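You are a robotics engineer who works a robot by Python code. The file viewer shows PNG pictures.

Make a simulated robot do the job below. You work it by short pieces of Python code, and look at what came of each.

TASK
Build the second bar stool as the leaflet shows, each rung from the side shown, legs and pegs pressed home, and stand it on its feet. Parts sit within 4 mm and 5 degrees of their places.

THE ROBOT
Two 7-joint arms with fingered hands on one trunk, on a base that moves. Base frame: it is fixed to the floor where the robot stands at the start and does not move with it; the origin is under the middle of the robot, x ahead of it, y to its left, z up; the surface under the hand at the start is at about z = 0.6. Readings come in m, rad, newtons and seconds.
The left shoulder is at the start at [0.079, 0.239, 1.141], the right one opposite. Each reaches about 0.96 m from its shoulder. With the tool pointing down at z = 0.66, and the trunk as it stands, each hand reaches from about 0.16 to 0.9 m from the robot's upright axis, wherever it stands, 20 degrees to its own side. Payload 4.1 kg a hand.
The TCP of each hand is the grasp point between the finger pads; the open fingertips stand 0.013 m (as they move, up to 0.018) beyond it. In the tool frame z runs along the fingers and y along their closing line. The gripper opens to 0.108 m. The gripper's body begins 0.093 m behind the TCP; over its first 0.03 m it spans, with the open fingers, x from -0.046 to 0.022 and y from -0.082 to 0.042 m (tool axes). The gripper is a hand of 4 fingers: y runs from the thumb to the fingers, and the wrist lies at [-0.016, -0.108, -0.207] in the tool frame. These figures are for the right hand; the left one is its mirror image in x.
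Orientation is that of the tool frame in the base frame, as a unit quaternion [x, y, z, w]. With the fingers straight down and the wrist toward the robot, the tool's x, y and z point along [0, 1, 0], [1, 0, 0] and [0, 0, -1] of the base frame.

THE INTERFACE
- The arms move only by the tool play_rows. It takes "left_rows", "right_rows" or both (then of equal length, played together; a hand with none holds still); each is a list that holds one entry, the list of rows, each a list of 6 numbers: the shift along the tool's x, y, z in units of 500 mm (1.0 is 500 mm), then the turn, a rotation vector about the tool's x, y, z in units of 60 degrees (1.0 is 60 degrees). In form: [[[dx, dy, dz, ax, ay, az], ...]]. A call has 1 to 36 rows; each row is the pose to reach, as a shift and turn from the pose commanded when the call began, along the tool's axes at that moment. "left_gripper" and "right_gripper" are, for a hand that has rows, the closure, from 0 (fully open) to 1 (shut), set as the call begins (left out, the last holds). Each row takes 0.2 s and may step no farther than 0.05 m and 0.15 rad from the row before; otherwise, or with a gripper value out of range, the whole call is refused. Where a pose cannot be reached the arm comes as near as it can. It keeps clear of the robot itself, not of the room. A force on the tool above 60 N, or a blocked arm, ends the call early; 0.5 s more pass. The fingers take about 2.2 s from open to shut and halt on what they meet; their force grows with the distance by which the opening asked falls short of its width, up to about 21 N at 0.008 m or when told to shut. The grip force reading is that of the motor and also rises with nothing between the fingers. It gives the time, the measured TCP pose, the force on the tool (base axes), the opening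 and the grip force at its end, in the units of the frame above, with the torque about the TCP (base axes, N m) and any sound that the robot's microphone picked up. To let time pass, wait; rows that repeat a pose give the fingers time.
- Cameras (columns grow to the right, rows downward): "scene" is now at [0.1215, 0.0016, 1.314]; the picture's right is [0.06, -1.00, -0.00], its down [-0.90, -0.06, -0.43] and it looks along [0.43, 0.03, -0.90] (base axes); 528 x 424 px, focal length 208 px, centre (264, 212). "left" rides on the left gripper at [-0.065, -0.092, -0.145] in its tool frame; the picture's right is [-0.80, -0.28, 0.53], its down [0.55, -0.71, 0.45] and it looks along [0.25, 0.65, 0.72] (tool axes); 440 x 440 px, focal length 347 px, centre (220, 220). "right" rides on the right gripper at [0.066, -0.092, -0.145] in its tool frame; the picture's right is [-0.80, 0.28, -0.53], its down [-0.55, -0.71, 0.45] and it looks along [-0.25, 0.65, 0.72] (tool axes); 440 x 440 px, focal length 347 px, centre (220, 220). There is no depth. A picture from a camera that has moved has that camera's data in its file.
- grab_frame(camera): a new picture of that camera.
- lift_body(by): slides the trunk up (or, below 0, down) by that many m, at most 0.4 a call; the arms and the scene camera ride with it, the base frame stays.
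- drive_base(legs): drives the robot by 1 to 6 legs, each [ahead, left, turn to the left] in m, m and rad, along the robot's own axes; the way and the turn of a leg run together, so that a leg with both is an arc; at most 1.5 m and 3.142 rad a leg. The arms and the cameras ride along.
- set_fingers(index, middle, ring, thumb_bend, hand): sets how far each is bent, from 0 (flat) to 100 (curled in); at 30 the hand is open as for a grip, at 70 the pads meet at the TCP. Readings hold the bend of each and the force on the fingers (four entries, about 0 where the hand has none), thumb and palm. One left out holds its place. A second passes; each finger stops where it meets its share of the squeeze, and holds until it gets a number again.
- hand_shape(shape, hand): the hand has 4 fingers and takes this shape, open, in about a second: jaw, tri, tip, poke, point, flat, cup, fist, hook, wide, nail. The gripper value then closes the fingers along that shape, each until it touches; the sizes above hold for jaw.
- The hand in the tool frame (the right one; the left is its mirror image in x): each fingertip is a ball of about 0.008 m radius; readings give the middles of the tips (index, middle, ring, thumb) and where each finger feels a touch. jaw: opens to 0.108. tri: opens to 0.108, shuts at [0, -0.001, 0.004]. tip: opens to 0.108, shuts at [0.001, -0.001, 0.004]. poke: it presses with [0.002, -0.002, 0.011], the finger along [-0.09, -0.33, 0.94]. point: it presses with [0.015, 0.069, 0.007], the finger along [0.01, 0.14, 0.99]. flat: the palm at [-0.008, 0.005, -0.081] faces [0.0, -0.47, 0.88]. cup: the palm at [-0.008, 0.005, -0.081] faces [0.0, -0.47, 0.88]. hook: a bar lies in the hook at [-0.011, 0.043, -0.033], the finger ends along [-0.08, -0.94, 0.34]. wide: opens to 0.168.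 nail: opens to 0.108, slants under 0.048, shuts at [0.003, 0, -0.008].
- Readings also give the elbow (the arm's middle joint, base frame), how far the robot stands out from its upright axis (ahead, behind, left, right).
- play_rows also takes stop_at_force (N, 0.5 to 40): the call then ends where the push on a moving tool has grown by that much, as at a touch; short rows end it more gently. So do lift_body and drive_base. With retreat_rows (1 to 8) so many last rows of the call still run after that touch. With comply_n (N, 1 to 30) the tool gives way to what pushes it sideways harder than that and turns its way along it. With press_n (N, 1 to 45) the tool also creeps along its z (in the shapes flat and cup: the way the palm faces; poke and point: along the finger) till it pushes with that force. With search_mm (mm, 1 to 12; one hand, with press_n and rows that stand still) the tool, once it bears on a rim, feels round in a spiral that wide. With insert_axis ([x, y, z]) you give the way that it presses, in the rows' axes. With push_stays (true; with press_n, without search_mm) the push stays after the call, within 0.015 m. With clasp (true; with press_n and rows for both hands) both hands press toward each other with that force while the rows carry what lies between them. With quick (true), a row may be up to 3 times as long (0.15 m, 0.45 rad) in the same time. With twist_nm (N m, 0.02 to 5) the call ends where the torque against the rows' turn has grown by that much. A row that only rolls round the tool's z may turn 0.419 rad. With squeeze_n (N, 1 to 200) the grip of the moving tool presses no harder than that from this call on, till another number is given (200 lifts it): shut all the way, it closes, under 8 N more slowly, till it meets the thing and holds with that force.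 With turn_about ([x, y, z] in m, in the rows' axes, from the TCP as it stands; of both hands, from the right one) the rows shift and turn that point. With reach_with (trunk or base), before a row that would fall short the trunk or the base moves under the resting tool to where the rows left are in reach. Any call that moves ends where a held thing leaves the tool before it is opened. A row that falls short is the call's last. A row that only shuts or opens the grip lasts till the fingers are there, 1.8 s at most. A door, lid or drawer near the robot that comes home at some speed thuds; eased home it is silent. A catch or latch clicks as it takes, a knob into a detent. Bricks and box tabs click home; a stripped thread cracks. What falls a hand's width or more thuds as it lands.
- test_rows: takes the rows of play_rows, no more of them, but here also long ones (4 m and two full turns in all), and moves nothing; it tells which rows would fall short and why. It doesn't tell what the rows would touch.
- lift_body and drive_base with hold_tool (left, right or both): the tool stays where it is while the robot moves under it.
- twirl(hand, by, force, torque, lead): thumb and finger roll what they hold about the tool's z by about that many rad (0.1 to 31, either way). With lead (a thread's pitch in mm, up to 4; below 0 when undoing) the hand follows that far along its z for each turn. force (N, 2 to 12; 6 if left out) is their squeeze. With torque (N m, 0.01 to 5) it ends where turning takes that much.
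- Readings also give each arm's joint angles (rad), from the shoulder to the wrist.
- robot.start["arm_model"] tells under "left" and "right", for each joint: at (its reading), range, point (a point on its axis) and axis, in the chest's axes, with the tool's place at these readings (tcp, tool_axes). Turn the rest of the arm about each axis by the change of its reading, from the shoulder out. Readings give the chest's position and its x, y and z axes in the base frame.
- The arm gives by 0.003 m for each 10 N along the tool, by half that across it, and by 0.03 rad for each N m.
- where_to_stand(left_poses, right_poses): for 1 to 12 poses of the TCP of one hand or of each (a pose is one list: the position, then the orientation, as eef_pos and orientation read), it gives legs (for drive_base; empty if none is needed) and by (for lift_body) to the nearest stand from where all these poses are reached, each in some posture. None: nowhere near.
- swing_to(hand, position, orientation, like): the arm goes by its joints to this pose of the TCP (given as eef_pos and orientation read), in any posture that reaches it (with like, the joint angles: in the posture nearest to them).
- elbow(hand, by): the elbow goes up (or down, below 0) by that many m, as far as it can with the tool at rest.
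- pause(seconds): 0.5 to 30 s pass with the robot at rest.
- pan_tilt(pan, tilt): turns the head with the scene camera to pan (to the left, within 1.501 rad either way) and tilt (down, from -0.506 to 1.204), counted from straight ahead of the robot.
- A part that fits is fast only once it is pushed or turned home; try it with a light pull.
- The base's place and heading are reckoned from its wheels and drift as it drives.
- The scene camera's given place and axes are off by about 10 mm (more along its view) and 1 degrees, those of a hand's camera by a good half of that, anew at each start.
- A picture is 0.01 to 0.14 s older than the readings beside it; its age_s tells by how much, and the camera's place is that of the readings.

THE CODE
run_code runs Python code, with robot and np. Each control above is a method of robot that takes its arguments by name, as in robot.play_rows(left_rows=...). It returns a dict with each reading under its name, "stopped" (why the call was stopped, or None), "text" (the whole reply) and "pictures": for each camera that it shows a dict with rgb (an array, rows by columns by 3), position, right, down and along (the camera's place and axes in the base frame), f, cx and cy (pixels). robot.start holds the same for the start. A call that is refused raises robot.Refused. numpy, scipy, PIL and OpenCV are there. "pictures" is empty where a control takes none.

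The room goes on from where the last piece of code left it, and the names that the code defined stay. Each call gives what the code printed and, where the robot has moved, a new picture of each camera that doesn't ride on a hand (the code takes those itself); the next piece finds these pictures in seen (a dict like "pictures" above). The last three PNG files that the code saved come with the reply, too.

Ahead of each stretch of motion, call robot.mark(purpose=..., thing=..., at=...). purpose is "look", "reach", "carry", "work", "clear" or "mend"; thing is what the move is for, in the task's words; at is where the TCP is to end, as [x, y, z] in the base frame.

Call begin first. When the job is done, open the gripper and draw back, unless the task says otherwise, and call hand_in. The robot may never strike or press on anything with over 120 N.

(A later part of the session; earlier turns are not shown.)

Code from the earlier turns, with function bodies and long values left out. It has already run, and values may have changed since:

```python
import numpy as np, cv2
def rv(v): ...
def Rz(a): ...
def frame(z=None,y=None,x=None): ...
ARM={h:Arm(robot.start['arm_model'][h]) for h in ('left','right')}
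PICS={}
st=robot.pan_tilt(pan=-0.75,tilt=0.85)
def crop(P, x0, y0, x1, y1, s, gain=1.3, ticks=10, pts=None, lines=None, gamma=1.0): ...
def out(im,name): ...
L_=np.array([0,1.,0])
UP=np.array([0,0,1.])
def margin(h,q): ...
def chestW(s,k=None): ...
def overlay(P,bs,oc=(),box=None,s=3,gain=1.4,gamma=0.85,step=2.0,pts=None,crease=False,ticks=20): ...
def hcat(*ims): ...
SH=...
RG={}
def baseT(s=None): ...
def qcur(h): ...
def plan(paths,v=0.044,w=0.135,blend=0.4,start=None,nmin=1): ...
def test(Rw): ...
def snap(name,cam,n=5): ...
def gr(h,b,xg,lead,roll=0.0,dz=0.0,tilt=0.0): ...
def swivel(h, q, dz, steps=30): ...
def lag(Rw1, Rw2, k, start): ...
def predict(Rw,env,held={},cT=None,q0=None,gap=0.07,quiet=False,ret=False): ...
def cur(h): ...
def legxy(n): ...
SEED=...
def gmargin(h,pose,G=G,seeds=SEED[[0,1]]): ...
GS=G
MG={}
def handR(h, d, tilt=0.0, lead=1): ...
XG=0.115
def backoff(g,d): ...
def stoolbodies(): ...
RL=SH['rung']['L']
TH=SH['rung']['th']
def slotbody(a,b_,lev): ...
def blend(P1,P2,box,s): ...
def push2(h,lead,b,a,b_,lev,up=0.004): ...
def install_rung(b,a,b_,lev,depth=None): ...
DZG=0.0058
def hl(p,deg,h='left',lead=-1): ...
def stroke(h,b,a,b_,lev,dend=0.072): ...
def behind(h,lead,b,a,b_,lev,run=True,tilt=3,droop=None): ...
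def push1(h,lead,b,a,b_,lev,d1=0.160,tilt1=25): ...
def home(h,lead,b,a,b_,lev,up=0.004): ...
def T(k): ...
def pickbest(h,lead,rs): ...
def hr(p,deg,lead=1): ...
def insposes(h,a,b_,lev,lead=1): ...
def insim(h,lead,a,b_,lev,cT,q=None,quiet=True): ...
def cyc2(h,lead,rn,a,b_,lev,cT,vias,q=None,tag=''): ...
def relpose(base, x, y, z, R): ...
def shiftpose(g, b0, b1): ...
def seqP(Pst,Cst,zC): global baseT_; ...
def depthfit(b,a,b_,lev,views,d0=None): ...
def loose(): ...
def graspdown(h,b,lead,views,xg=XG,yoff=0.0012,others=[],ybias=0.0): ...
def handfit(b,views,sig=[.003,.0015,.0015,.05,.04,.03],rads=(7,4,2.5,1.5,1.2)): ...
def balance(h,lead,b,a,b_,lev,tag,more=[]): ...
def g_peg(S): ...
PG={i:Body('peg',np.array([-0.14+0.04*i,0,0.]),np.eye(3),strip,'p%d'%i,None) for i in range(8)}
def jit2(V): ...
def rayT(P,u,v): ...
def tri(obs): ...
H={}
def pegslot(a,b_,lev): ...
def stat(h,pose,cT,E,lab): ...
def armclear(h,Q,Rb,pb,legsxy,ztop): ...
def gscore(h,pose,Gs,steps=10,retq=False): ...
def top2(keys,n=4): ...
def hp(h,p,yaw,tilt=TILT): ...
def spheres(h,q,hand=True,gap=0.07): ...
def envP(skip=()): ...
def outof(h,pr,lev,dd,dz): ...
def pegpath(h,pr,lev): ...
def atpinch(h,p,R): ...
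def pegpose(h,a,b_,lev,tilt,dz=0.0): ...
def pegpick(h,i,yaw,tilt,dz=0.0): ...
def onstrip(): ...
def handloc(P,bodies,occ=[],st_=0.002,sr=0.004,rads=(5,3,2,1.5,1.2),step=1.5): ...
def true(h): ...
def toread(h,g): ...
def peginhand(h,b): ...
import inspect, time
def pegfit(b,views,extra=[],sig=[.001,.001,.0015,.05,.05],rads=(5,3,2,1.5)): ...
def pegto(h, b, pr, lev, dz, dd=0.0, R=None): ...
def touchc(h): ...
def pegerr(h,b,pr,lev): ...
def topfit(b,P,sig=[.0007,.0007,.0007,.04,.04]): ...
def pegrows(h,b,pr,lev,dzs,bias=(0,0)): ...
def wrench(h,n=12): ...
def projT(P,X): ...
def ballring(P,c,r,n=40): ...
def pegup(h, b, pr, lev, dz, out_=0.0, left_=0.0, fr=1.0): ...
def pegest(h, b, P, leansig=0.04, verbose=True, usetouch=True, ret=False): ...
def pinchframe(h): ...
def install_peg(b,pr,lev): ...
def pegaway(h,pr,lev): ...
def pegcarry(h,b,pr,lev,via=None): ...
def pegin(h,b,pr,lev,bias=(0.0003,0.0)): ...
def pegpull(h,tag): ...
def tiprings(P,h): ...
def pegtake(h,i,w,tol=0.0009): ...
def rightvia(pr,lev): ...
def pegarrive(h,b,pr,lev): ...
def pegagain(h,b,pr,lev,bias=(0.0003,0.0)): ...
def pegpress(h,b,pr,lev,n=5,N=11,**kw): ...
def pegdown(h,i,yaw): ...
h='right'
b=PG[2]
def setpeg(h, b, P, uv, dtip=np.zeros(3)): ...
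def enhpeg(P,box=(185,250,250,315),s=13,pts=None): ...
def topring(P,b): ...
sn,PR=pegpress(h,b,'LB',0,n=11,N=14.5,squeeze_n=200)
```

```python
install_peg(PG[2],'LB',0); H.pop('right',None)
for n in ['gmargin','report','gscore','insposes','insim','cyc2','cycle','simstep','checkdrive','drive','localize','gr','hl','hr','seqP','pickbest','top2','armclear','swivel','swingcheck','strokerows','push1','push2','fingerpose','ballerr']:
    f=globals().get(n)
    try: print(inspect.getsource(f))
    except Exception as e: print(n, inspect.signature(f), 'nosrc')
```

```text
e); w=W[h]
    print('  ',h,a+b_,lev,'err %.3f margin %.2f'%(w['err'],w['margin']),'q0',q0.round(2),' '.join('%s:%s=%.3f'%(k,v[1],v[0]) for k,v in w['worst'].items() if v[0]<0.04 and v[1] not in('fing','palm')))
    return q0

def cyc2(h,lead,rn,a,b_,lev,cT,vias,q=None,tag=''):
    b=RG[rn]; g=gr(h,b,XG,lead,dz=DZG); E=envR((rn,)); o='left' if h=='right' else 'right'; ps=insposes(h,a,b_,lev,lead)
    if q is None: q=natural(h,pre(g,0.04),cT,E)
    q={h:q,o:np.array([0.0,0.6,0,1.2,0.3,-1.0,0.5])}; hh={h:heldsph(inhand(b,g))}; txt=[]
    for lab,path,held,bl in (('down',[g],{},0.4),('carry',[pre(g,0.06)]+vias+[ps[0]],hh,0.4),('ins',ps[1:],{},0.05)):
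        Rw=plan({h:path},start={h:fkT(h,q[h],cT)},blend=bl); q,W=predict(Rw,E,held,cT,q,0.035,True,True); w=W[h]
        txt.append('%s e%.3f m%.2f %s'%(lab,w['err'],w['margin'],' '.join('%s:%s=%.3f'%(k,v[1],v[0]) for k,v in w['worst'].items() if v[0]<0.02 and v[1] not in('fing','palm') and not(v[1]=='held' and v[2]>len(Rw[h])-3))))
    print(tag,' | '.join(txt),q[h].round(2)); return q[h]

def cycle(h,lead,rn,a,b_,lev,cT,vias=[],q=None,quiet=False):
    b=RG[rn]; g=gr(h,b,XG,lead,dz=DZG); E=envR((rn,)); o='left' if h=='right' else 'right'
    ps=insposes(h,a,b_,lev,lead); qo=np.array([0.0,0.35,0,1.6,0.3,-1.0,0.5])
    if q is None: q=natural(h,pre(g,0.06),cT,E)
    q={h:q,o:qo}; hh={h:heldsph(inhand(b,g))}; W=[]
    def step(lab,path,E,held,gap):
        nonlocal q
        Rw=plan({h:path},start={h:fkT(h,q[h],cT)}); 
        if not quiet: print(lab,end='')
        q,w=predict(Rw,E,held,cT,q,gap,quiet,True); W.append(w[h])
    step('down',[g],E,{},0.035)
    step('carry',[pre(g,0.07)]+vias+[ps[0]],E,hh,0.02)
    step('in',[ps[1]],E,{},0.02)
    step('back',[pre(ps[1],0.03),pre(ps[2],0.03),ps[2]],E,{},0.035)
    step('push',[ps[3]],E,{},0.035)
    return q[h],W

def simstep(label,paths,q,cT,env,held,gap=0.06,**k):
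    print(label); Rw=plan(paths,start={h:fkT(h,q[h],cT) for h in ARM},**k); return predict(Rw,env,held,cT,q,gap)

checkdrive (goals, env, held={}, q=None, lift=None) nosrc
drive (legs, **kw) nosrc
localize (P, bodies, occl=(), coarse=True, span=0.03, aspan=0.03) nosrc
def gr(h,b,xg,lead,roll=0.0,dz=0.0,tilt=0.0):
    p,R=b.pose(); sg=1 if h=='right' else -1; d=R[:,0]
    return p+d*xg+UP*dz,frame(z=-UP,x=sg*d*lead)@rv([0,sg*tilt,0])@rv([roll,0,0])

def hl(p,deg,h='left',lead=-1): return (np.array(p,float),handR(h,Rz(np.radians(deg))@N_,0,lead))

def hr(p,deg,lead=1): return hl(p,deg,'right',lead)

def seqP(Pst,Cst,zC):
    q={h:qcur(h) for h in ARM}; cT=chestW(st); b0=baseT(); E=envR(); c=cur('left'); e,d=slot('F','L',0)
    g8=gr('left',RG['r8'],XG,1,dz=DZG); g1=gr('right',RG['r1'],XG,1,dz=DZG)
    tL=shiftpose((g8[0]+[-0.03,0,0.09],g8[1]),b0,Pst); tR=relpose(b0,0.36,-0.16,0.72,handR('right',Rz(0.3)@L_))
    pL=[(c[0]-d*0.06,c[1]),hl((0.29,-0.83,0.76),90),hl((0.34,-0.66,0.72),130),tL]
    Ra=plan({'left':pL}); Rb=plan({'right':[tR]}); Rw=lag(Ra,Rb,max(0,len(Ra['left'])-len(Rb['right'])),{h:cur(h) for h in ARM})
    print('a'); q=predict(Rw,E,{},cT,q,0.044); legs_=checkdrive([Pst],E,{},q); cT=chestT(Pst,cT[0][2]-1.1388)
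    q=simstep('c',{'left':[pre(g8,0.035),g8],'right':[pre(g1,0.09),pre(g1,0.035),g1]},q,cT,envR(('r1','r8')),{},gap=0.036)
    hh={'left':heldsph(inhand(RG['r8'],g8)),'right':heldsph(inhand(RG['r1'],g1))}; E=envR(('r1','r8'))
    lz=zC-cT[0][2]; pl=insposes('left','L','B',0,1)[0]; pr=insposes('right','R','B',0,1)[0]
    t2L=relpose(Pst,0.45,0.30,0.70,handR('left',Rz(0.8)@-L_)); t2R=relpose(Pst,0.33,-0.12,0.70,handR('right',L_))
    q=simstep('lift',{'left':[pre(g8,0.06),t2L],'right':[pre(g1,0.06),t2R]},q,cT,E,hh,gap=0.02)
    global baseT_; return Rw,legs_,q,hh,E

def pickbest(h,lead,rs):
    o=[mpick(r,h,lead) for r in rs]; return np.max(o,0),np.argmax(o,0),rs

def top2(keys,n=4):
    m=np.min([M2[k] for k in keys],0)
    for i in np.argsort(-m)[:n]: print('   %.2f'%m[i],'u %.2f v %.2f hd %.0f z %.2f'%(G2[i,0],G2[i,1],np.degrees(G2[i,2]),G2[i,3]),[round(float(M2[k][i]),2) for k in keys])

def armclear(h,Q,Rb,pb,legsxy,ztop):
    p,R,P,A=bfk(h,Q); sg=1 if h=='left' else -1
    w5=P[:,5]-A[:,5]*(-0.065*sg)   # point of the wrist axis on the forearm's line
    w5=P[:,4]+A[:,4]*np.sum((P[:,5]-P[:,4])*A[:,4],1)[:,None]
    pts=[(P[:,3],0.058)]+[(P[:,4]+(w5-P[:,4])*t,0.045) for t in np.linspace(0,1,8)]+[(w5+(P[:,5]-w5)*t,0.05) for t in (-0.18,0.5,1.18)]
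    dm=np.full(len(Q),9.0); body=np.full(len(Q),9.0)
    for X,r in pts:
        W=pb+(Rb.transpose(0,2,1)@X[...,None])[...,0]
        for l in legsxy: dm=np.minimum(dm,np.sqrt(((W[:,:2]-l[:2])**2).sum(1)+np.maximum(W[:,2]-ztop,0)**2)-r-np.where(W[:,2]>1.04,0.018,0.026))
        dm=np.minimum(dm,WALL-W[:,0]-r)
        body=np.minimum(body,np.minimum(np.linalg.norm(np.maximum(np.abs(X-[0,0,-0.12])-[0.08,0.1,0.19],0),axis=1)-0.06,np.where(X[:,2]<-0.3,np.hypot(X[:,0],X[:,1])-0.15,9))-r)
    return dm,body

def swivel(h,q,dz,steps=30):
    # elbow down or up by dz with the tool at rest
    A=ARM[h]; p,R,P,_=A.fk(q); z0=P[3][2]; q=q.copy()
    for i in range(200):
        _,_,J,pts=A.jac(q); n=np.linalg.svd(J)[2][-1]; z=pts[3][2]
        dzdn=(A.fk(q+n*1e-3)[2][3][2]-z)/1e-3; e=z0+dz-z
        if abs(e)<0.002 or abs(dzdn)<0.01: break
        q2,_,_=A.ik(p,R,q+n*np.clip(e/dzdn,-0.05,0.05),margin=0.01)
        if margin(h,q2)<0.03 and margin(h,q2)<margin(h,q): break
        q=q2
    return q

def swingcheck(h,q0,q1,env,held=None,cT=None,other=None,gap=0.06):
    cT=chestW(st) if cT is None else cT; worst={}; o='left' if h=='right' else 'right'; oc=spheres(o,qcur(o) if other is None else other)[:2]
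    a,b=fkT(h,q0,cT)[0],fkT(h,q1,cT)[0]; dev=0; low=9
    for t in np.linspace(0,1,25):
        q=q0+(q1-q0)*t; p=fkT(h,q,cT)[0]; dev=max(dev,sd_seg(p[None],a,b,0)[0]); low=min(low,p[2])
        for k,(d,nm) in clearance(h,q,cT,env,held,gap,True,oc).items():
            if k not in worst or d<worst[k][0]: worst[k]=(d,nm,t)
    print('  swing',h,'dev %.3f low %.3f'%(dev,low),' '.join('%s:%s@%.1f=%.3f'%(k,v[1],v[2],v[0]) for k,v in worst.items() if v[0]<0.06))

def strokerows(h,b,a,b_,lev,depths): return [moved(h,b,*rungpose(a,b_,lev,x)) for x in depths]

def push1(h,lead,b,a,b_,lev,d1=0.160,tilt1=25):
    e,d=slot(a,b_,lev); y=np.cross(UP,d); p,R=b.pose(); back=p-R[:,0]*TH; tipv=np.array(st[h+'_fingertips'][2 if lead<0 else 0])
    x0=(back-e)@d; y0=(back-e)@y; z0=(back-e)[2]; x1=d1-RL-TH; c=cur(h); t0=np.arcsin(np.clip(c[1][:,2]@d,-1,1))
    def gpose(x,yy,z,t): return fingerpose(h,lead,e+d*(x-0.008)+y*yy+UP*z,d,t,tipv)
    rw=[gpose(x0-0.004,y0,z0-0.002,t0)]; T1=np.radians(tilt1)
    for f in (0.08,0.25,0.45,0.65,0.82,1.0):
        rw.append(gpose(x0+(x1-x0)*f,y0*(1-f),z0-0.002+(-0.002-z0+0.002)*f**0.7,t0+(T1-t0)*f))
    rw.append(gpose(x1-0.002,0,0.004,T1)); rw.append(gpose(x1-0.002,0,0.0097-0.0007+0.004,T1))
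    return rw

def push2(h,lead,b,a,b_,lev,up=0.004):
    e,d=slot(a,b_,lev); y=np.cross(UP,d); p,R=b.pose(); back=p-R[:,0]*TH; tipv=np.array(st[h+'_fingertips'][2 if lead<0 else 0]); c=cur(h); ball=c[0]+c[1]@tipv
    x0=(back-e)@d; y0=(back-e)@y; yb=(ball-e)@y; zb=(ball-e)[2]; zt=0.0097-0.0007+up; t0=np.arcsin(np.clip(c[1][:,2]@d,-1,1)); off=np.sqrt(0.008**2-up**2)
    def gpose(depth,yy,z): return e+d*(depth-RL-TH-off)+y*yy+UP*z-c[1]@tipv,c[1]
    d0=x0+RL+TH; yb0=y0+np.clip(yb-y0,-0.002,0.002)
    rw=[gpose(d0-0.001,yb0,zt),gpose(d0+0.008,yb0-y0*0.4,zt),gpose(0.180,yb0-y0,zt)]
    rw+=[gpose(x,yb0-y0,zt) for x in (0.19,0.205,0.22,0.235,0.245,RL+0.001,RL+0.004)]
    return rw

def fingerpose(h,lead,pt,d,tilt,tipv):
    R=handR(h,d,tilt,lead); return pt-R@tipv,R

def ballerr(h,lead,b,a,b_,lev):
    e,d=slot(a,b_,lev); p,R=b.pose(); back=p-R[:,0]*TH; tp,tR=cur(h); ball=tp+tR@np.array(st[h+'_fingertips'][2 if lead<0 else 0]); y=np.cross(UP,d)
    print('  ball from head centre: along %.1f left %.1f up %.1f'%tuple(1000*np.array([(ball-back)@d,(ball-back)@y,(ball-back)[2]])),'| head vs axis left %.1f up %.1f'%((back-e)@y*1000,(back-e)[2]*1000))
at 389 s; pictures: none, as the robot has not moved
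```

```python
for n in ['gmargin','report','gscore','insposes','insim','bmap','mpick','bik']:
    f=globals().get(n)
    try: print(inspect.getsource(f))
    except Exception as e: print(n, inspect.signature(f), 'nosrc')
print(type(GS),np.shape(GS)); G_=np.array(GS)
for k in range(4): print(np.unique(G_[:,k].round(3)))
print(list(MG.keys()))
for k in 'FLRB': print(k,legxy(k))
for r in loose(): print(r.name,r.pose()[0],np.degrees(np.arctan2(r.pose()[1][1,0],r.pose()[1][0,0])))
print(XG,DZG,RL,TH,SEED.shape)
```

```text
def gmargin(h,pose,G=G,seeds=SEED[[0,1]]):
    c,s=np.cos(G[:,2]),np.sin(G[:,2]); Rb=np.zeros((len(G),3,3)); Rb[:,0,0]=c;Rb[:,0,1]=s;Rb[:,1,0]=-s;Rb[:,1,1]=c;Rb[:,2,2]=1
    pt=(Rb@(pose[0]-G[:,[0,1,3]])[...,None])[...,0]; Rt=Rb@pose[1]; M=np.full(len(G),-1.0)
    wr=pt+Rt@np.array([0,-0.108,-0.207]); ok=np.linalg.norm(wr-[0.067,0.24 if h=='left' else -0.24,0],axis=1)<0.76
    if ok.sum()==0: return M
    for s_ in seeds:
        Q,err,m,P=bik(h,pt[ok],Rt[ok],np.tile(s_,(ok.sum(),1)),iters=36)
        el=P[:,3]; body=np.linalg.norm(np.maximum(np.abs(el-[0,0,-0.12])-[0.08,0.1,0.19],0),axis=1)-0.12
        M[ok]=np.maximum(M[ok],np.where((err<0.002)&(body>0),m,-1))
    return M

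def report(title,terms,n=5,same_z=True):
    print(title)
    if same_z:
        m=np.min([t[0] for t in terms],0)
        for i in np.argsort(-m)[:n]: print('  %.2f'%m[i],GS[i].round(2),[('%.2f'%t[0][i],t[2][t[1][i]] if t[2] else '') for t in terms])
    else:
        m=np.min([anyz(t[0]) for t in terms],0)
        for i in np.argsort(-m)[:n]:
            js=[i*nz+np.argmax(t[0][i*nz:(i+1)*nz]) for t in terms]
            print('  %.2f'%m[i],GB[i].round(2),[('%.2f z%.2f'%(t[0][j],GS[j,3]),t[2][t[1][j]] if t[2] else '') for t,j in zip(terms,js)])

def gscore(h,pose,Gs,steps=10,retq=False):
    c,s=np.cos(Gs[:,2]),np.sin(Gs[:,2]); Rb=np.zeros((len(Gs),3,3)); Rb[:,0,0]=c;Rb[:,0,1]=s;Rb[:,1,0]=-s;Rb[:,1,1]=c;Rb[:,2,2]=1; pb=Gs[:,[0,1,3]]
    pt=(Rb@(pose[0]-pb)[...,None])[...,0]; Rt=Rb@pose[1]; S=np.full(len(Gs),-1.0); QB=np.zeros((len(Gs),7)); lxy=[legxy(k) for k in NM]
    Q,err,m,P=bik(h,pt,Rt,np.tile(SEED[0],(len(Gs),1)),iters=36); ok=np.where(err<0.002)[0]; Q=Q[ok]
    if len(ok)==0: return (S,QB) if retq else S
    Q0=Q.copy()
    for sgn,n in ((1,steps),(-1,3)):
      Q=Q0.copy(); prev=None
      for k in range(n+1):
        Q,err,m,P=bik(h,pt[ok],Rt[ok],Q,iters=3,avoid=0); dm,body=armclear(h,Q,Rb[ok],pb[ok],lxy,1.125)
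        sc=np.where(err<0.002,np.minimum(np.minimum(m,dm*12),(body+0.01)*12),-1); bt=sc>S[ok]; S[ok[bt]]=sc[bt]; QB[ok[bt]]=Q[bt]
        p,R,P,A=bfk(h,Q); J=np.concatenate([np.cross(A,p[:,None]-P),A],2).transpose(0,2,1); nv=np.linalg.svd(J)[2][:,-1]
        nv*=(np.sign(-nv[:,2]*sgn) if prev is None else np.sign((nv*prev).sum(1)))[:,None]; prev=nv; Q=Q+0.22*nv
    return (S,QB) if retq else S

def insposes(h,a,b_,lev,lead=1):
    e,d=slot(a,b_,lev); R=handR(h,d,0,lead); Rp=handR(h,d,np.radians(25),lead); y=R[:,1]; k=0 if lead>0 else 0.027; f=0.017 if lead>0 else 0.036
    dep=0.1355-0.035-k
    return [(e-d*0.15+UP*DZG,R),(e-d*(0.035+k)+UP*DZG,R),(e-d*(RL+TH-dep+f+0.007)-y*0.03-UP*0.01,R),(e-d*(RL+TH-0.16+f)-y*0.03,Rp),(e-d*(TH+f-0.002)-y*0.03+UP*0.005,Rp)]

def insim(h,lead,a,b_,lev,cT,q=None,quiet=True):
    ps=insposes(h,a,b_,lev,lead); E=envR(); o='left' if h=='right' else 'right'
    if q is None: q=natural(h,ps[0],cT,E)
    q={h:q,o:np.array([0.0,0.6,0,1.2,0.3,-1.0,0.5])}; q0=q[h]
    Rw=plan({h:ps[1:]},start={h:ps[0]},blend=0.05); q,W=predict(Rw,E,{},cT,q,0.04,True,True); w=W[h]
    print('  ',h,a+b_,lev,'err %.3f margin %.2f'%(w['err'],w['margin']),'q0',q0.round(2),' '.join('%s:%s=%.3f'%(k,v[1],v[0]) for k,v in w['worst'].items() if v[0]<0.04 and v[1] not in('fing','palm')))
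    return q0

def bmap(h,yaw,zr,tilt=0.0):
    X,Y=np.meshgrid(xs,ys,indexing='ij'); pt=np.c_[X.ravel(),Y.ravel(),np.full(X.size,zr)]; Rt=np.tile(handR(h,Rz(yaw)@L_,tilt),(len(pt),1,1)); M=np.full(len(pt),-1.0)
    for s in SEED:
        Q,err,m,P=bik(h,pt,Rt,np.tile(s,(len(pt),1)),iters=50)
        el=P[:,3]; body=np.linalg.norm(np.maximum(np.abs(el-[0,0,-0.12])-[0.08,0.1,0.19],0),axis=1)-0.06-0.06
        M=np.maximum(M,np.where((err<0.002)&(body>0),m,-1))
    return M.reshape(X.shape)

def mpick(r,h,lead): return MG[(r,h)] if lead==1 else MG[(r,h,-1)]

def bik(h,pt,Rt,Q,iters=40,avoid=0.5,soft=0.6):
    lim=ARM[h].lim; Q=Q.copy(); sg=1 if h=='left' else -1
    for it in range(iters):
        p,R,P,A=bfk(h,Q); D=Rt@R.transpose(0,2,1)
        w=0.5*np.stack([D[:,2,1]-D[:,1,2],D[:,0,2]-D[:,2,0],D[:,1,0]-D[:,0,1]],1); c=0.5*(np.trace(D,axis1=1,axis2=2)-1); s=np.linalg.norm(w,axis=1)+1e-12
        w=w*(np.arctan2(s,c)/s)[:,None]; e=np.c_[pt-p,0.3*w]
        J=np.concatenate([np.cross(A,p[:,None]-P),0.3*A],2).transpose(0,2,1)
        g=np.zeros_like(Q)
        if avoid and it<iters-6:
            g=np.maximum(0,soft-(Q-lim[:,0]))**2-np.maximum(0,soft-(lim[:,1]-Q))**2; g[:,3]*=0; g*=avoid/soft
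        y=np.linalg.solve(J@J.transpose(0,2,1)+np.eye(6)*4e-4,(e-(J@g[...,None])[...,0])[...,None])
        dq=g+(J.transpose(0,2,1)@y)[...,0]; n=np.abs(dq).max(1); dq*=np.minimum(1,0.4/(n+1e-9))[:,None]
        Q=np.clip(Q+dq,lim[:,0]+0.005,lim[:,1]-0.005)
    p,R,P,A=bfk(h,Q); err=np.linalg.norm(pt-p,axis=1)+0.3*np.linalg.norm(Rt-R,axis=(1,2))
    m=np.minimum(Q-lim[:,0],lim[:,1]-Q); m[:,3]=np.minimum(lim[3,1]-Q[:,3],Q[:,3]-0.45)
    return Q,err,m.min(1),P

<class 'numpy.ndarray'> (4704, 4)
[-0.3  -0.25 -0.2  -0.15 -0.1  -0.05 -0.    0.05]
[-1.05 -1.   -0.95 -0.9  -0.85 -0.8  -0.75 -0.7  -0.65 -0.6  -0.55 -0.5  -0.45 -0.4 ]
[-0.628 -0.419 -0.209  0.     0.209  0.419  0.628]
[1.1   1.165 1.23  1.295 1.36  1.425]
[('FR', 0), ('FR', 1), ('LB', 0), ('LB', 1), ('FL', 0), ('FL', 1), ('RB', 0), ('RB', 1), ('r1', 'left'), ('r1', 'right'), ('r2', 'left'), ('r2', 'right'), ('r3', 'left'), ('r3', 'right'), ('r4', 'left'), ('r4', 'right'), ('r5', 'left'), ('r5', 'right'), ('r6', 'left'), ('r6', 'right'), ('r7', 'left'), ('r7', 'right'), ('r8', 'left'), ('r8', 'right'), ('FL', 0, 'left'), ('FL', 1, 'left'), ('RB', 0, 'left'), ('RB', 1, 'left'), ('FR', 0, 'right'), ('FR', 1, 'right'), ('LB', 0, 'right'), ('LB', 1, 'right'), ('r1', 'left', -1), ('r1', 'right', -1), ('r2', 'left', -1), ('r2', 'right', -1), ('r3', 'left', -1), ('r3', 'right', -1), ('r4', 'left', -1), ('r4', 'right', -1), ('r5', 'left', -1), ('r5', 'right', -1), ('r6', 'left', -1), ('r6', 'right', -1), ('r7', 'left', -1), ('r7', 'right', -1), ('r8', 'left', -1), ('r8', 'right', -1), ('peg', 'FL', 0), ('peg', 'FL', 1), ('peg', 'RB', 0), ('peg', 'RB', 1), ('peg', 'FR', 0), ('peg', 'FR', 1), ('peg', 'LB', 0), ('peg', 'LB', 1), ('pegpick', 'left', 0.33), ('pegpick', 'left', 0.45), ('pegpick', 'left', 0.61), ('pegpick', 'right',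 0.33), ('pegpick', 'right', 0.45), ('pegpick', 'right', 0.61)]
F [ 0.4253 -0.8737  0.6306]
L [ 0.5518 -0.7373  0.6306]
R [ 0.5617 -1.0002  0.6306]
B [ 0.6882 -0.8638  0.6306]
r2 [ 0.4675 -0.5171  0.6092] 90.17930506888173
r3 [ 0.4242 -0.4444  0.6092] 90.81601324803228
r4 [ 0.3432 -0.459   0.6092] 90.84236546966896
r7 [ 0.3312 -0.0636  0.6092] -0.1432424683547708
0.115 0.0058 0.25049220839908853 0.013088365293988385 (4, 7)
at 389 s; pictures: none, as the robot has not moved
```

```python
import itertools
t0=time.time()
G3=np.array([(u,v,np.radians(a),z) for u in (-0.32,-0.25,-0.18,-0.11,-0.04,0.03) for v in np.arange(-1.15,-0.14,0.1) for a in (-45,-30,-15,0,15,30,45) for z in (1.15,1.22,1.29,1.36,1.43)])
G3=G3[np.hypot(G3[:,0]-0.29,G3[:,1]+1.0)>0.34]
b0=baseT(); G3=np.vstack([G3,[[b0[0],b0[1],b0[2],z] for z in (1.15,1.22,1.29,1.36,1.43)]]); print(len(G3))
M3={}
for r in ('r2','r3','r4','r7'):
    for h_ in ('left','right'):
        for ld in (1,-1):
            g=gr(h_,RG[r],XG,ld,dz=DZG); M3[(r,h_,ld)]=gmargin(h_,g,G3,SEED[[0,1,2]])
print(time.time()-t0)
for k,m in M3.items(): print(k,'here',m[-5:].round(2),'best %.2f'%m.max(),G3[np.argmax(m)].round(2))
```

```text
2105
17.273396968841553
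('r2', 'left', 1) here [ 0.06  0.16  0.15 -1.   -1.  ] best 0.68 [ 0.03 -0.55 -0.79  1.36]
('r2', 'left', -1) here [0.54 0.76 1.02 0.73 0.44] best 1.02 [ 0.03 -0.78  0.08  1.29]
('r2', 'right', 1) here [-1. -1. -1. -1. -1.] best 1.02 [-0.11 -0.35  0.52  1.29]
('r2', 'right', -1) here [-1. -1. -1. -1. -1.] best 0.68 [ 0.03 -0.25  0.79  1.36]
('r3', 'left', 1) here [ 0.14  0.21  0.27 -1.   -1.  ] best 0.72 [ 0.03 -0.45 -0.79  1.36]
('r3', 'left', -1) here [0.55 0.77 1.02 0.77 0.49] best 1.03 [-0.32 -0.45 -0.79  1.22]
('r3', 'right', 1) here [-1. -1. -1. -1. -1.] best 1.02 [-0.32 -0.25  0.79  1.22]
('r3', 'right', -1) here [-1. -1. -1. -1. -1.] best 0.72 [ 0.03 -0.15  0.79  1.36]
('r4', 'left', 1) here [ 0.05  0.11  0.2   0.29 -1.  ] best 0.84 [ 0.03 -0.45 -0.79  1.43]
('r4', 'left', -1) here [0.45 0.67 0.82 0.85 0.64] best 1.03 [-0.18 -0.95  0.    1.15]
('r4', 'right', 1) here [-1. -1. -1. -1. -1.] best 1.03 [-0.25 -0.25  0.52  1.29]
('r4', 'right', -1) here [-1. -1. -1. -1. -1.] best 0.83 [ 0.03 -0.25  0.79  1.43]
('r7', 'left', 1) here [ 0.74  0.75  0.41 -1.   -1.  ] best 0.83 [ 0.03 -0.75  0.    1.22]
('r7', 'left', -1) here [-1. -1. -1. -1. -1.] best 1.02 [ 0.03 -0.25 -0.52  1.36]
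('r7', 'right', 1) here [-1. -1. -1. -1. -1.] best 0.32 [-0.04 -0.15  0.79  1.36]
('r7', 'right', -1) here [-1. -1. -1. -1. -1.] best 1.03 [-0.11 -0.25  0.52  1.22]
at 389 s; pictures: none, as the robot has not moved
```

```python
t0=time.time()
for pr,h_,ld in (('FR','left',1),('FR','right',-1),('LB','left',1),('FL','right',1),('FL','left',-1),('RB','right',1),('LB','left',-1),('FR','left',-1),('LB','right',-1)):
    ps=insposes(h_,pr[0],pr[1],1,ld); m=np.full(len(G3),9.0); idx=np.arange(len(G3))
    for k in (1,2,0,4):
        s=gscore(h_,ps[k],G3[idx],steps=5); m[idx]=np.minimum(m[idx],s); idx=idx[m[idx]>0.05]
        if len(idx)==0: break
    M3[(pr,h_,ld)]=m; print((pr,h_,ld),'here',m[-5:].round(2),'best %.2f'%m.max(),G3[np.argmax(m)].round(2),'n>0.25:',(m>0.25).sum(),round(time.time()-t0))
```

```text
('FR', 'left', 1) here [-1. -1. -1. -1. -1.] best 0.50 [-0.32 -1.15  0.26  1.43] n>0.25: 77 3
('FR', 'right', -1) here [-1. -1. -1. -1. -1.] best 0.80 [-0.32 -0.95  0.26  1.43] n>0.25: 684 10
('LB', 'left', 1) here [-1.   -1.   -1.   -0.3   0.02] best 0.40 [-0.11 -0.95  0.52  1.43] n>0.25: 40 13
('FL', 'right', 1) here [-1.   -1.   -1.   -0.34  0.02] best 0.85 [-0.11 -0.15 -0.26  1.29] n>0.25: 811 20
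('FL', 'left', -1) here [-1.   -1.   -0.73 -0.71 -0.73] best 0.76 [-0.32 -1.15  0.26  1.43] n>0.25: 399 25
('RB', 'right', 1) here [-0.84 -0.37 -0.19 -0.09  0.09] best 0.43 [-0.04 -0.85 -0.52  1.43] n>0.25: 40 28
('LB', 'left', -1) here [0.16 0.14 0.18 0.25 0.37] best 0.75 [-0.25 -0.65 -0.79  1.43] n>0.25: 526 33
('FR', 'left', -1) here [-1.   -1.   -1.   -1.    0.07] best 0.67 [-0.18 -1.15 -0.26  1.43] n>0.25: 525 39
('LB', 'right', -1) here [ 0.02 -1.    0.1   0.22  0.25] best 0.76 [-0.32 -0.85  0.52  1.43] n>0.25: 773 45
at 389 s; pictures: none, as the robot has not moved
```

```python
GB3=G3[::5,:3]; Z3=G3[:5,3]
def rep(title,groups,n=6):
    # each group shares one trunk height
    print(title); ms=[np.min([M3[k] for k in g],0).reshape(-1,5) for g in groups]; m=np.min([x.max(1) for x in ms],0)
    for i in np.argsort(-m)[:n]:
        print('  %.2f u %.2f v %.2f hd %.0f'%(m[i],GB3[i,0],GB3[i,1],np.degrees(GB3[i,2])),' | '.join('z%.2f '%Z3[x[i].argmax()]+','.join('%.2f'%M3[k][i*5+x[i].argmax()] for k in g) for g,x in zip(groups,ms)))
L1,Lm,R1,Rm=('left',1),('left',-1),('right',1),('right',-1)
K=lambda a,b:(a,)+b
rep('C: RB r+, FL l-, LB l-, FR l-, left picks r3 r4',[[K('RB',R1),K('FL',Lm),K('LB',Lm),K('FR',Lm)],[K('r3',Lm),K('r4',Lm)]])
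rep('C: RB r+, FR l+, LB l-, FL l-, left picks r3 r4',[[K('RB',R1),K('FR',L1),K('LB',Lm),K('FL',Lm)],[K('r3',Lm),K('r4',Lm)]])
rep('C: RB r+, LB l+, FR l-, FL l-, left picks r3 r4',[[K('RB',R1),K('LB',L1),K('FR',Lm),K('FL',Lm)],[K('r3',Lm),K('r4',Lm)]])
rep('RB r+ and LB l-',[[K('RB',R1),K('LB',Lm)]])
rep('RB r+ and FR l-',[[K('RB',R1),K('FR',Lm)]])
rep('RB r+ and FR l+',[[K('RB',R1),K('FR',L1)]])
rep('RB r+ and FL l-',[[K('RB',R1),K('FL',Lm)]])
rep('one stand, right does FR(r7) LB(r4 -) FL(r3), one z',[[K('FR',Rm),K('r7',Rm),K('FL',R1),K('r3',R1)]])
rep('one stand, right does FR(r7) FL(r3), two z',[[K('FR',Rm),K('FL',R1)],[K('r7',Rm),K('r3',R1)]])
rep('one stand: FL r+(r2) LB l-(r4) FR r-(r7) pick r3 r+, one z',[[K('FR',Rm),K('FL',R1),K('LB',Lm),K('r7',Rm),K('r2',R1),K('r3',R1),K('r4',Lm)]])
rep('same two z',[[K('FR',Rm),K('FL',R1),K('LB',Lm)],[K('r7',Rm),K('r2',R1),K('r3',R1),K('r4',Lm)]])
rep('one stand: FL r+(r2) LB r-(r7) FR l-(r4) pick r3 r+',[[K('LB',Rm),K('FL',R1),K('FR',Lm)],[K('r7',Rm),K('r2',R1),K('r3',R1),K('r4',Lm)]])
rep('P: r7 l+, r2 r+',[[K('r7',L1),K('r2',R1)]])
rep('P: r7 l-, r2 r+',[[K('r7',Lm),K('r2',R1)]])
rep('P: r4 l-, r2 r+',[[K('r4',Lm),K('r2',R1)]])
```

```text
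C: RB r+, FL l-, LB l-, FR l-, left picks r3 r4
  0.41 u -0.18 v -0.95 hd -15 z1.43 0.41,0.42,0.60,0.44 | z1.15 0.85,0.83
  0.31 u -0.18 v -0.85 hd -15 z1.43 0.31,0.60,0.66,0.38 | z1.22 0.89,0.83
  0.26 u -0.18 v -0.95 hd 0 z1.36 0.26,0.41,0.44,0.48 | z1.15 0.75,1.03
  0.25 u -0.25 v -0.95 hd -15 z1.29 0.25,0.26,0.36,0.49 | z1.15 0.60,0.91
  0.24 u -0.11 v -0.95 hd 0 z1.43 0.26,0.24,0.66,0.37 | z1.15 0.97,0.90
  0.22 u -0.11 v -0.95 hd -15 z1.43 0.35,0.22,0.71,0.25 | z1.22 0.81,0.80
C: RB r+, FR l+, LB l-, FL l-, left picks r3 r4
  0.21 u -0.11 v -1.05 hd 0 z1.43 0.21,0.22,0.57,0.27 | z1.15 0.57,0.90
  0.18 u -0.18 v -0.95 hd -15 z1.43 0.41,0.18,0.60,0.42 | z1.15 0.85,0.83
  0.17 u -0.18 v -0.95 hd 0 z1.43 0.37,0.17,0.26,0.56 | z1.15 0.75,1.03
  0.12 u -0.11 v -0.95 hd 15 z1.43 0.16,0.12,0.35,0.22 | z1.15 0.81,0.99
  0.12 u -0.11 v -0.95 hd -15 z1.43 0.35,0.12,0.71,0.22 | z1.22 0.81,0.80
  0.09 u -0.25 v -0.95 hd -15 z1.36 0.12,0.09,0.28,0.40 | z1.15 0.60,0.91
C: RB r+, LB l+, FR l-, FL l-, left picks r3 r4
  0.23 u -0.18 v -0.95 hd 15 z1.43 0.23,0.34,0.66,0.60 | z1.15 0.49,0.89
  0.21 u -0.18 v -0.95 hd 0 z1.43 0.37,0.21,0.59,0.56 | z1.15 0.75,1.03
  0.20 u -0.25 v -0.95 hd 0 z1.43 0.29,0.20,0.66,0.67 | z1.15 0.39,0.83
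  0.20 u -0.18 v -0.85 hd 0 z1.43 0.20,0.28,0.54,0.58 | z1.15 0.99,0.84
  0.19 u -0.11 v -0.95 hd 0 z1.43 0.26,0.19,0.37,0.24 | z1.15 0.97,0.90
  0.17 u -0.18 v -0.85 hd -15 z1.43 0.31,0.17,0.38,0.60 | z1.22 0.89,0.83
RB r+ and LB l-
  0.43 u -0.11 v -0.85 hd -30 z1.43 0.43,0.57
  0.41 u -0.18 v -0.95 hd -15 z1.43 0.41,0.60
  0.36 u -0.04 v -0.85 hd -30 z1.43 0.43,0.36
  0.35 u -0.11 v -0.95 hd -15 z1.43 0.35,0.71
  0.34 u -0.11 v -0.85 hd -15 z1.43 0.34,0.66
  0.32 u -0.18 v -0.85 hd -30 z1.29 0.32,0.60
RB r+ and FR l-
  0.41 u -0.18 v -0.95 hd -15 z1.43 0.41,0.44
  0.37 u -0.18 v -0.95 hd 0 z1.43 0.37,0.59
  0.31 u -0.18 v -0.85 hd -15 z1.43 0.31,0.38
  0.31 u -0.18 v -1.05 hd 0 z1.43 0.31,0.66
  0.29 u -0.25 v -0.95 hd 0 z1.43 0.29,0.66
  0.27 u -0.11 v -1.05 hd -15 z1.43 0.27,0.36
RB r+ and FR l+
  0.34 u -0.25 v -1.05 hd 15 z1.43 0.34,0.35
  0.32 u -0.25 v -1.15 hd 30 z1.43 0.32,0.48
  0.29 u -0.18 v -1.05 hd 0 z1.43 0.31,0.29
  0.26 u -0.25 v -0.95 hd 0 z1.43 0.29,0.26
  0.26 u -0.18 v -1.05 hd 15 z1.43 0.26,0.29
  0.25 u -0.18 v -1.15 hd 15 z1.43 0.25,0.38
RB r+ and FL l-
  0.41 u -0.18 v -0.95 hd -15 z1.43 0.41,0.42
  0.37 u -0.18 v -0.95 hd 0 z1.43 0.37,0.56
  0.34 u -0.11 v -0.85 hd -15 z1.43 0.34,0.49
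  0.34 u -0.25 v -1.05 hd 15 z1.43 0.34,0.68
  0.34 u -0.11 v -0.85 hd -30 z1.43 0.43,0.34
  0.32 u -0.25 v -1.15 hd 30 z1.43 0.32,0.69
one stand, right does FR(r7) LB(r4 -) FL(r3), one z
  0.58 u -0.18 v -0.15 hd 0 z1.15 0.58,0.61,0.85,0.83
  0.48 u -0.25 v -0.15 hd 15 z1.15 0.48,0.59,0.68,0.86
  0.45 u -0.11 v -0.15 hd 0 z1.15 0.45,0.74,0.72,0.65
  0.44 u -0.04 v -0.15 hd -15 z1.15 0.44,0.52,0.75,0.64
  0.44 u -0.18 v -0.15 hd 15 z1.22 0.44,0.72,0.71,0.90
  0.40 u 0.03 v -0.15 hd 0 z1.36 0.40,0.55,0.78,0.84
one stand, right does FR(r7) FL(r3), two z
  0.65 u -0.11 v -0.15 hd 0 z1.43 0.65,0.72 | z1.15 0.74,0.65
  0.61 u -0.18 v -0.15 hd 0 z1.36 0.64,0.69 | z1.15 0.61,0.83
  0.56 u -0.04 v -0.15 hd 0 z1.43 0.56,0.84 | z1.22 0.73,0.73
  0.55 u -0.18 v -0.15 hd 15 z1.43 0.56,0.55 | z1.22 0.72,0.90
  0.54 u -0.25 v -0.25 hd 30 z1.43 0.54,0.75 | z1.15 0.75,0.74
  0.52 u 0.03 v -0.15 hd -15 z1.43 0.54,0.85 | z1.22 0.52,0.72
one stand: FL r+(r2) LB l-(r4) FR r-(r7) pick r3 r+, one z
  0.27 u 0.03 v -0.15 hd -30 z1.15 0.42,0.74,0.27,0.33,0.72,0.63,0.29
  0.07 u 0.03 v -0.25 hd -15 z1.29 0.07,0.43,0.32,0.12,0.76,0.68,0.58
  0.07 u 0.03 v -0.25 hd -30 z1.15 0.11,0.43,0.38,0.07,0.71,0.62,0.45
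  0.05 u 0.03 v -0.15 hd -45 z1.15 0.54,0.79,0.46,0.05,0.65,0.62,0.31
  -1.00 u 0.03 v -0.25 hd 0 z1.15 -1.00,0.27,-1.00,0.61,0.52,0.50,0.37
  -1.00 u 0.03 v -0.25 hd 15 z1.15 0.04,0.27,-1.00,0.71,0.40,0.42,0.40
same two z
  0.27 u 0.03 v -0.15 hd -30 z1.15 0.42,0.74,0.27 | z1.15 0.33,0.72,0.63,0.29
  0.14 u 0.03 v -0.25 hd -15 z1.36 0.14,0.54,0.22 | z1.15 0.35,0.61,0.59,0.42
  0.07 u 0.03 v -0.25 hd -30 z1.43 0.33,0.80,0.62 | z1.15 0.07,0.71,0.62,0.45
  0.05 u 0.03 v -0.35 hd -15 z1.43 0.05,0.48,0.53 | z1.15 0.06,0.64,0.53,0.48
  0.05 u 0.03 v -0.15 hd -45 z1.36 0.64,0.71,0.61 | z1.15 0.05,0.65,0.62,0.31
  -1.00 u 0.03 v -0.25 hd 0 z1.15 -1.00,0.27,-1.00 | z1.22 0.54,0.70,0.69,0.48
one stand: FL r+(r2) LB r-(r7) FR l-(r4) pick r3 r+
  0.07 u 0.03 v -0.25 hd -30 z1.36 0.20,0.66,0.19 | z1.15 0.07,0.71,0.62,0.45
  0.06 u 0.03 v -0.35 hd -15 z1.43 0.12,0.48,0.10 | z1.15 0.06,0.64,0.53,0.48
  -1.00 u 0.03 v -0.25 hd -15 z1.15 -1.00,0.33,-1.00 | z1.15 0.35,0.61,0.59,0.42
  -1.00 u 0.03 v -0.25 hd 0 z1.15 -1.00,0.27,-1.00 | z1.22 0.54,0.70,0.69,0.48
  -1.00 u 0.03 v -0.25 hd 15 z1.15 -1.00,0.27,-1.00 | z1.22 0.79,0.61,0.60,0.40
  -1.00 u 0.03 v -0.25 hd 30 z1.15 -1.00,0.32,-1.00 | z1.15 0.57,0.32,0.34,0.29
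P: r7 l+, r2 r+
  0.53 u 0.03 v -0.45 hd 30 z1.29 0.53,0.70
  0.53 u 0.03 v -0.55 hd 15 z1.29 0.59,0.53
  0.52 u -0.04 v -0.45 hd 15 z1.29 0.52,0.73
  0.52 u -0.04 v -0.55 hd 15 z1.29 0.52,0.52
  0.52 u 0.03 v -0.55 hd 30 z1.29 0.52,0.64
  0.52 u -0.04 v -0.55 hd 30 z1.22 0.52,0.55
P: r7 l-, r2 r+
  0.93 u -0.04 v -0.15 hd 0 z1.29 0.93,0.99
  0.93 u -0.11 v -0.15 hd 0 z1.22 0.93,0.98
  0.92 u 0.03 v -0.15 hd 0 z1.29 0.92,0.94
  0.92 u -0.11 v -0.25 hd 0 z1.22 0.92,0.94
  0.92 u 0.03 v -0.25 hd 0 z1.29 0.92,0.92
  0.88 u -0.04 v -0.25 hd 0 z1.29 0.93,0.88
P: r4 l-, r2 r+
  0.75 u -0.18 v -0.45 hd 15 z1.15 0.75,0.75
  0.75 u -0.11 v -0.45 hd 15 z1.22 0.75,0.79
  0.74 u 0.03 v -0.45 hd 15 z1.29 0.79,0.74
  0.73 u -0.04 v -0.45 hd 15 z1.29 0.73,0.73
  0.72 u -0.04 v -0.55 hd 30 z1.29 0.72,0.74
  0.71 u 0.03 v -0.35 hd 0 z1.29 0.71,0.76
at 389 s; pictures: none, as the robot has not moved
```

```python
t0=time.time()
G4=np.array([(u,v,np.radians(a),z) for u in (-0.25,-0.2,-0.15,-0.1,-0.05,0.0) for v in (-0.32,-0.26,-0.2,-0.14) for a in (-20,-10,0,10,20,30) for z in (1.15,1.2,1.25,1.3,1.35)])
M4={}
for r,h_,ld in (('r2','right',1),('r3','right',1),('r4','right',1),('r7','right',-1),('r4','left',-1),('r3','left',-1)):
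    M4[(r,h_,ld)]=gscore(h_,gr(h_,RG[r],XG,ld,dz=DZG),G4,steps=3)
for pr,h_,ld in (('FR','right',-1),('FL','right',1)):
    ps=insposes(h_,pr[0],pr[1],1,ld); M4[(pr,h_,ld)]=np.min([gscore(h_,p,G4,steps=5) for p in ps],0)
def rep4(keys,n=8,G_=None,M_=None):
    G_=G4 if G_ is None else G_; M_=M4 if M_ is None else M_
    m=np.min([M_[k] for k in keys],0); print(keys)
    for i in np.argsort(-m)[:n]: print('  %.2f u %.2f v %.2f hd %.0f z %.2f'%(m[i],G_[i,0],G_[i,1],np.degrees(G_[i,2]),G_[i,3]),[round(float(M_[k][i]),2) for k in keys])
ks=[K('FR',Rm),K('FL',R1),K('r7',Rm),K('r2',R1),K('r3',R1)]
rep4(ks,14); rep4(ks+[K('r4',Lm)]); rep4([K('FL',R1),K('r2',R1),K('r3',R1)]); print(time.time()-t0)
```

```text
[('FR', 'right', -1), ('FL', 'right', 1), ('r7', 'right', -1), ('r2', 'right', 1), ('r3', 'right', 1)]
  0.55 u -0.15 v -0.14 hd 0 z 1.20 [0.55, 0.85, 0.61, 0.89, 0.84]
  0.54 u -0.15 v -0.14 hd 0 z 1.15 [0.54, 0.82, 0.69, 0.88, 0.77]
  0.53 u -0.10 v -0.14 hd -10 z 1.15 [0.53, 0.84, 0.56, 0.86, 0.75]
  0.51 u -0.20 v -0.14 hd 10 z 1.20 [0.51, 0.78, 0.58, 0.99, 0.9]
  0.49 u -0.15 v -0.14 hd 10 z 1.25 [0.49, 0.78, 0.63, 0.93, 0.85]
  0.49 u -0.20 v -0.14 hd 0 z 1.15 [0.59, 0.78, 0.49, 0.92, 0.86]
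  0.49 u -0.10 v -0.14 hd -10 z 1.20 [0.52, 0.85, 0.49, 0.82, 0.79]
  0.48 u -0.20 v -0.14 hd 10 z 1.15 [0.48, 0.75, 0.77, 0.93, 0.8]
  0.48 u -0.10 v -0.14 hd 0 z 1.25 [0.48, 0.85, 0.61, 0.85, 0.81]
  0.47 u -0.10 v -0.14 hd 0 z 1.15 [0.47, 0.72, 0.74, 0.75, 0.66]
  0.46 u -0.10 v -0.14 hd 0 z 1.20 [0.46, 0.78, 0.69, 0.89, 0.8]
  0.46 u -0.15 v -0.14 hd -10 z 1.15 [0.62, 0.81, 0.46, 0.83, 0.8]
  0.46 u -0.15 v -0.14 hd 10 z 1.20 [0.46, 0.72, 0.82, 0.92, 0.81]
  0.45 u -0.05 v -0.14 hd -10 z 1.25 [0.45, 0.84, 0.49, 0.8, 0.77]
[('FR', 'right', -1), ('FL', 'right', 1), ('r7', 'right', -1), ('r2', 'right', 1), ('r3', 'right', 1), ('r4', 'left', -1)]
  0.46 u -0.15 v -0.14 hd -10 z 1.15 [0.62, 0.81, 0.46, 0.83, 0.8, 0.48]
  0.43 u -0.10 v -0.14 hd -10 z 1.20 [0.52, 0.85, 0.49, 0.82, 0.79, 0.43]
  0.40 u -0.05 v -0.14 hd -10 z 1.20 [0.44, 0.8, 0.57, 0.85, 0.78, 0.4]
  0.39 u -0.10 v -0.14 hd -10 z 1.15 [0.53, 0.84, 0.56, 0.86, 0.75, 0.39]
  0.37 u -0.15 v -0.20 hd 0 z 1.15 [0.37, 0.73, 0.57, 0.87, 0.8, 0.46]
  0.37 u -0.15 v -0.20 hd 0 z 1.20 [0.37, 0.75, 0.42, 0.83, 0.79, 0.43]
  0.37 u -0.05 v -0.14 hd -10 z 1.25 [0.45, 0.84, 0.49, 0.8, 0.77, 0.37]
  0.36 u 0.00 v -0.14 hd -20 z 1.25 [0.45, 0.81, 0.36, 0.76, 0.73, 0.44]
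[('FL', 'right', 1), ('r2', 'right', 1), ('r3', 'right', 1)]
  0.84 u -0.15 v -0.14 hd 0 z 1.20 [0.85, 0.89, 0.84]
  0.81 u -0.25 v -0.20 hd 10 z 1.20 [0.82, 0.81, 0.83]
  0.81 u -0.10 v -0.14 hd 0 z 1.25 [0.85, 0.85, 0.81]
  0.81 u -0.20 v -0.20 hd 0 z 1.15 [0.83, 0.85, 0.81]
  0.80 u -0.15 v -0.14 hd -10 z 1.15 [0.81, 0.83, 0.8]
  0.79 u -0.15 v -0.14 hd 0 z 1.25 [0.85, 0.83, 0.79]
  0.79 u -0.10 v -0.14 hd -10 z 1.20 [0.85, 0.82, 0.79]
  0.78 u -0.15 v -0.14 hd 10 z 1.25 [0.78, 0.93, 0.85]
13.57511281967163
at 389 s; pictures: none, as the robot has not moved
```

```python
b0=baseT(); Qs=(-0.14,-0.14,0.0); cT0=chestW(st)
first,v1=pegaway('right','LB',0)
wR=relpose(b0,0.37,-0.27,0.78,handR('right',L_)); wL=relpose(b0,0.36,0.24,0.76,handR('left',Rz(0.0)@-L_))
pa=v1+rightvia('LB',0)[::-1][:2]+[hp('right',(0.46,-1.11,0.82),25,20),wR]
RwR=plan({'right':pa},start={'right':first[-1]}); RwR={'right':first+RwR['right']}
RwL=plan({'left':[wL]},nmin=12)
Rw=lag(RwR,RwL,4,{'left':cur('left')})
qe,W=predict(Rw,envP(),{},gap=0.026,ret=True); test(Rw)
for h_ in ARM: P_=ARM[h_].fk(qe[h_])[2]; print(h_,'elbow in chest',P_[3].round(3))
print(W['left']['Q'][4:18].round(2))
for dz in (-0.05,-0.1,-0.15,-0.2):
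    q_=swivel('left',qe['left'],dz); print(dz,q_.round(2),ARM['left'].fk(q_)[2][3].round(3),margin('left',q_))
```

```text
right rows 19 err 0.000/0.00 margin 0.08 qend [ 0.58  1.32 -1.73  2.43 -0.26 -1.19  1.89] BR:fing@0=0.002 FR:fing@10=0.056 FR0:fing@9=0.051 LB0:fing@0=0.010 RB0:fing@0=0.047 PRB0:fing@0=0.028 PFR0:fing@9=0.048 PLB0:fing@0=0.005
  left rows 19 err 0.000/0.00 margin 0.07 qend [ 0.03  0.99 -1.1   2.41 -0.21 -1.32  1.37] 
  test: every row is in reach
left elbow in chest [ 0.092  0.546 -0.233]
right elbow in chest [ 0.199 -0.589 -0.087]
[[-0.08  1.46 -0.62  2.32  0.34 -0.44  1.65]
 [-0.07  1.43 -0.65  2.34  0.3  -0.51  1.63]
 [-0.06  1.39 -0.68  2.37  0.24 -0.6   1.61]
 [-0.05  1.35 -0.73  2.39  0.19 -0.7   1.59]
 [-0.04  1.31 -0.77  2.41  0.14 -0.79  1.56]
 [-0.02  1.26 -0.82  2.43  0.08 -0.88  1.53]
 [-0.01  1.21 -0.88  2.44  0.02 -0.98  1.5 ]
 [ 0.    1.16 -0.93  2.44 -0.03 -1.07  1.47]
 [ 0.01  1.11 -0.99  2.44 -0.09 -1.16  1.43]
 [ 0.02  1.05 -1.04  2.43 -0.15 -1.24  1.4 ]
 [ 0.03  1.01 -1.08  2.42 -0.19 -1.29  1.38]
 [ 0.03  0.99 -1.1   2.41 -0.21 -1.32  1.37]
 [ 0.03  0.99 -1.1   2.41 -0.21 -1.32  1.37]
 [ 0.03  0.99 -1.1   2.41 -0.21 -1.32  1.37]]
-0.05 [-0.17  0.8  -0.84  2.41 -0.19 -1.32  1.07] [ 0.027  0.499 -0.283] 0.10826042381656942
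-0.1 [-0.32  0.5  -0.59  2.4  -0.18 -1.33  0.69] [-0.034  0.407 -0.333] 0.11338756569134656
-0.15 [-0.42  0.08 -0.35  2.4  -0.17 -1.35  0.2 ] [-0.064  0.256 -0.362] 0.11778359900703173
-0.2 [-0.42  0.08 -0.35  2.4  -0.17 -1.35  0.2 ] [-0.064  0.256 -0.362] 0.11778359900703173
at 389 s; pictures: scene
```

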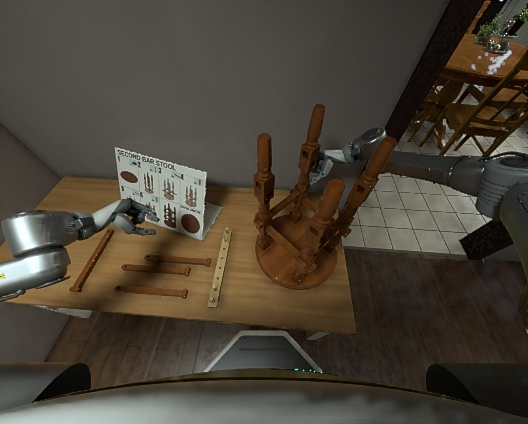

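```python
def waitpose(h,base,x,y,z,pitch,yaw=0.0):
    R=Rz(np.radians(yaw))@rv([0,-np.radians(pitch),0])@frame(z=-UP,x=L_); return relpose(base,x,y,z,R)
q0={h_:qcur(h_) for h_ in ARM}
for (x,y,z,pi_,yw) in ((0.42,0.22,0.72,20,0),(0.42,0.28,0.70,20,0),(0.42,0.30,0.70,20,25),(0.42,0.2,0.70,20,25),(0.42,0.30,0.70,35,15),(0.40,0.33,0.68,10,30),(0.44,0.25,0.70,30,-10)):
    wL=waitpose('left',b0,x,y,z,pi_,yw); q_,W=predict(plan({'left':[wL]},nmin=12),envP(),{},gap=0.026,quiet=True,ret=True)
    print((x,y,z,pi_,yw),q_['left'].round(2),'m %.2f'%margin('left',q_['left']),'elbow',ARM['left'].fk(q_['left'])[2][3].round(3))
for (x,y,z,pi_,yw) in ((0.42,-0.30,0.72,20,0),(0.42,-0.30,0.72,20,20),(0.41,-0.32,0.72,10,10),(0.42,-0.30,0.72,30,10)):
    wR=waitpose('right',b0,x,y,z,pi_,yw); pa=v1+rightvia('LB',0)[::-1][:2]+[wR]
    q_,W=predict(plan({'right':pa}),envP(),{},gap=0.026,quiet=False,ret=True)
    print((x,y,z,pi_,yw),q_['right'].round(2),'m %.2f'%margin('right',q_['right']),'elbow',ARM['right'].fk(q_['right'])[2][3].round(3))
```

```text
(0.42, 0.22, 0.72, 20, 0) [-0.15  0.74 -0.92  2.07 -0.71 -0.97  1.41] m 0.45 elbow [ 0.03   0.48  -0.299]
(0.42, 0.28, 0.7, 20, 0) [-0.26  0.78 -0.76  1.99 -0.71 -0.75  1.43] m 0.52 elbow [-0.005  0.493 -0.282]
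(0.42, 0.3, 0.7, 20, 25) [-0.17  0.7  -0.87  1.99 -0.74 -1.25  1.65] m 0.53 elbow [ 0.022  0.467 -0.308]
(0.42, 0.2, 0.7, 20, 25) [-0.05  0.52 -1.05  1.94 -0.79 -1.46  1.63] m 0.55 elbow [ 0.064  0.408 -0.346]
(0.42, 0.3, 0.7, 35, 15) [-0.4   0.52 -0.56  1.81 -1.29 -0.74  1.79] m 0.70 elbow [-0.064  0.41  -0.321]
(0.4, 0.33, 0.68, 10, 30) [-0.15  0.79 -0.88  2.03 -0.49 -1.31  1.68] m 0.48 elbow [ 0.033  0.496 -0.286]
(0.44, 0.25, 0.7, 30, -10) [-0.37  0.54 -0.51  1.85 -0.93 -0.3   1.32] m 0.67 elbow [-0.05   0.42  -0.321]
  right rows 17 err 0.000/0.00 margin 0.45 qend [-0.02  1.11 -1.1   2.03 -0.77 -0.91  1.87] BR:fing@0=0.015 FR:fing@12=0.030 FR0:fing@11=0.034 LB0:fing@0=0.019 RB0:fing@13=0.021 PRB0:fing@0=0.044 PFR0:fing@11=0.040 PLB0:fing@0=0.010
(0.42, -0.3, 0.72, 20, 0) [-0.02  1.11 -1.1   2.03 -0.77 -0.91  1.87] m 0.48 elbow [ 0.075 -0.568 -0.194]
  right rows 15 err 0.000/0.00 margin 0.54 qend [-0.25  1.04 -0.71  1.95 -0.72 -0.33  1.51] BR:fing@0=0.015 FR:fing@10=0.027 FR0:fing@10=0.032 LB0:fing@0=0.019 RB0:fing@11=0.019 PRB0:fing@0=0.045 PFR0:fing@10=0.037 PLB0:fing@0=0.010
(0.42, -0.3, 0.72, 20, 20) [-0.25  1.04 -0.71  1.95 -0.72 -0.33  1.51] m 0.56 elbow [ 0.011 -0.555 -0.207]
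  right rows 15 err 0.000/0.00 margin 0.45 qend [ 0.27  1.33 -1.42  2.06 -0.64 -0.74  1.95] BR:fing@0=0.015 FR:fing@10=0.038 FR0:fing@9=0.039 LB0:fing@0=0.019 RB0:fing@11=0.030 PRB0:fing@0=0.045 PFR0:fing@9=0.047 PLB0:fing@0=0.011
(0.41, -0.32, 0.72, 10, 10) [ 0.27  1.33 -1.42  2.06 -0.64 -0.74  1.95] m 0.45 elbow [ 0.138 -0.598 -0.111]
  right rows 16 err 0.000/0.00 margin 0.53 qend [-0.48  0.61 -0.36  1.9  -0.87 -0.19  1.32] BR:fing@0=0.016 FR:fing@11=0.032 FR0:fing@9=0.035 LB0:fing@0=0.019 RB0:fing@11=0.023 PRB0:fing@0=0.045 PFR0:fing@10=0.041 PLB0:fing@0=0.011
(0.42, -0.3, 0.72, 30, 10) [-0.48  0.61 -0.36  1.9  -0.87 -0.19  1.32] m 0.62 elbow [-0.085 -0.439 -0.291]
at 389 s; pictures: none, as the robot has not moved
```

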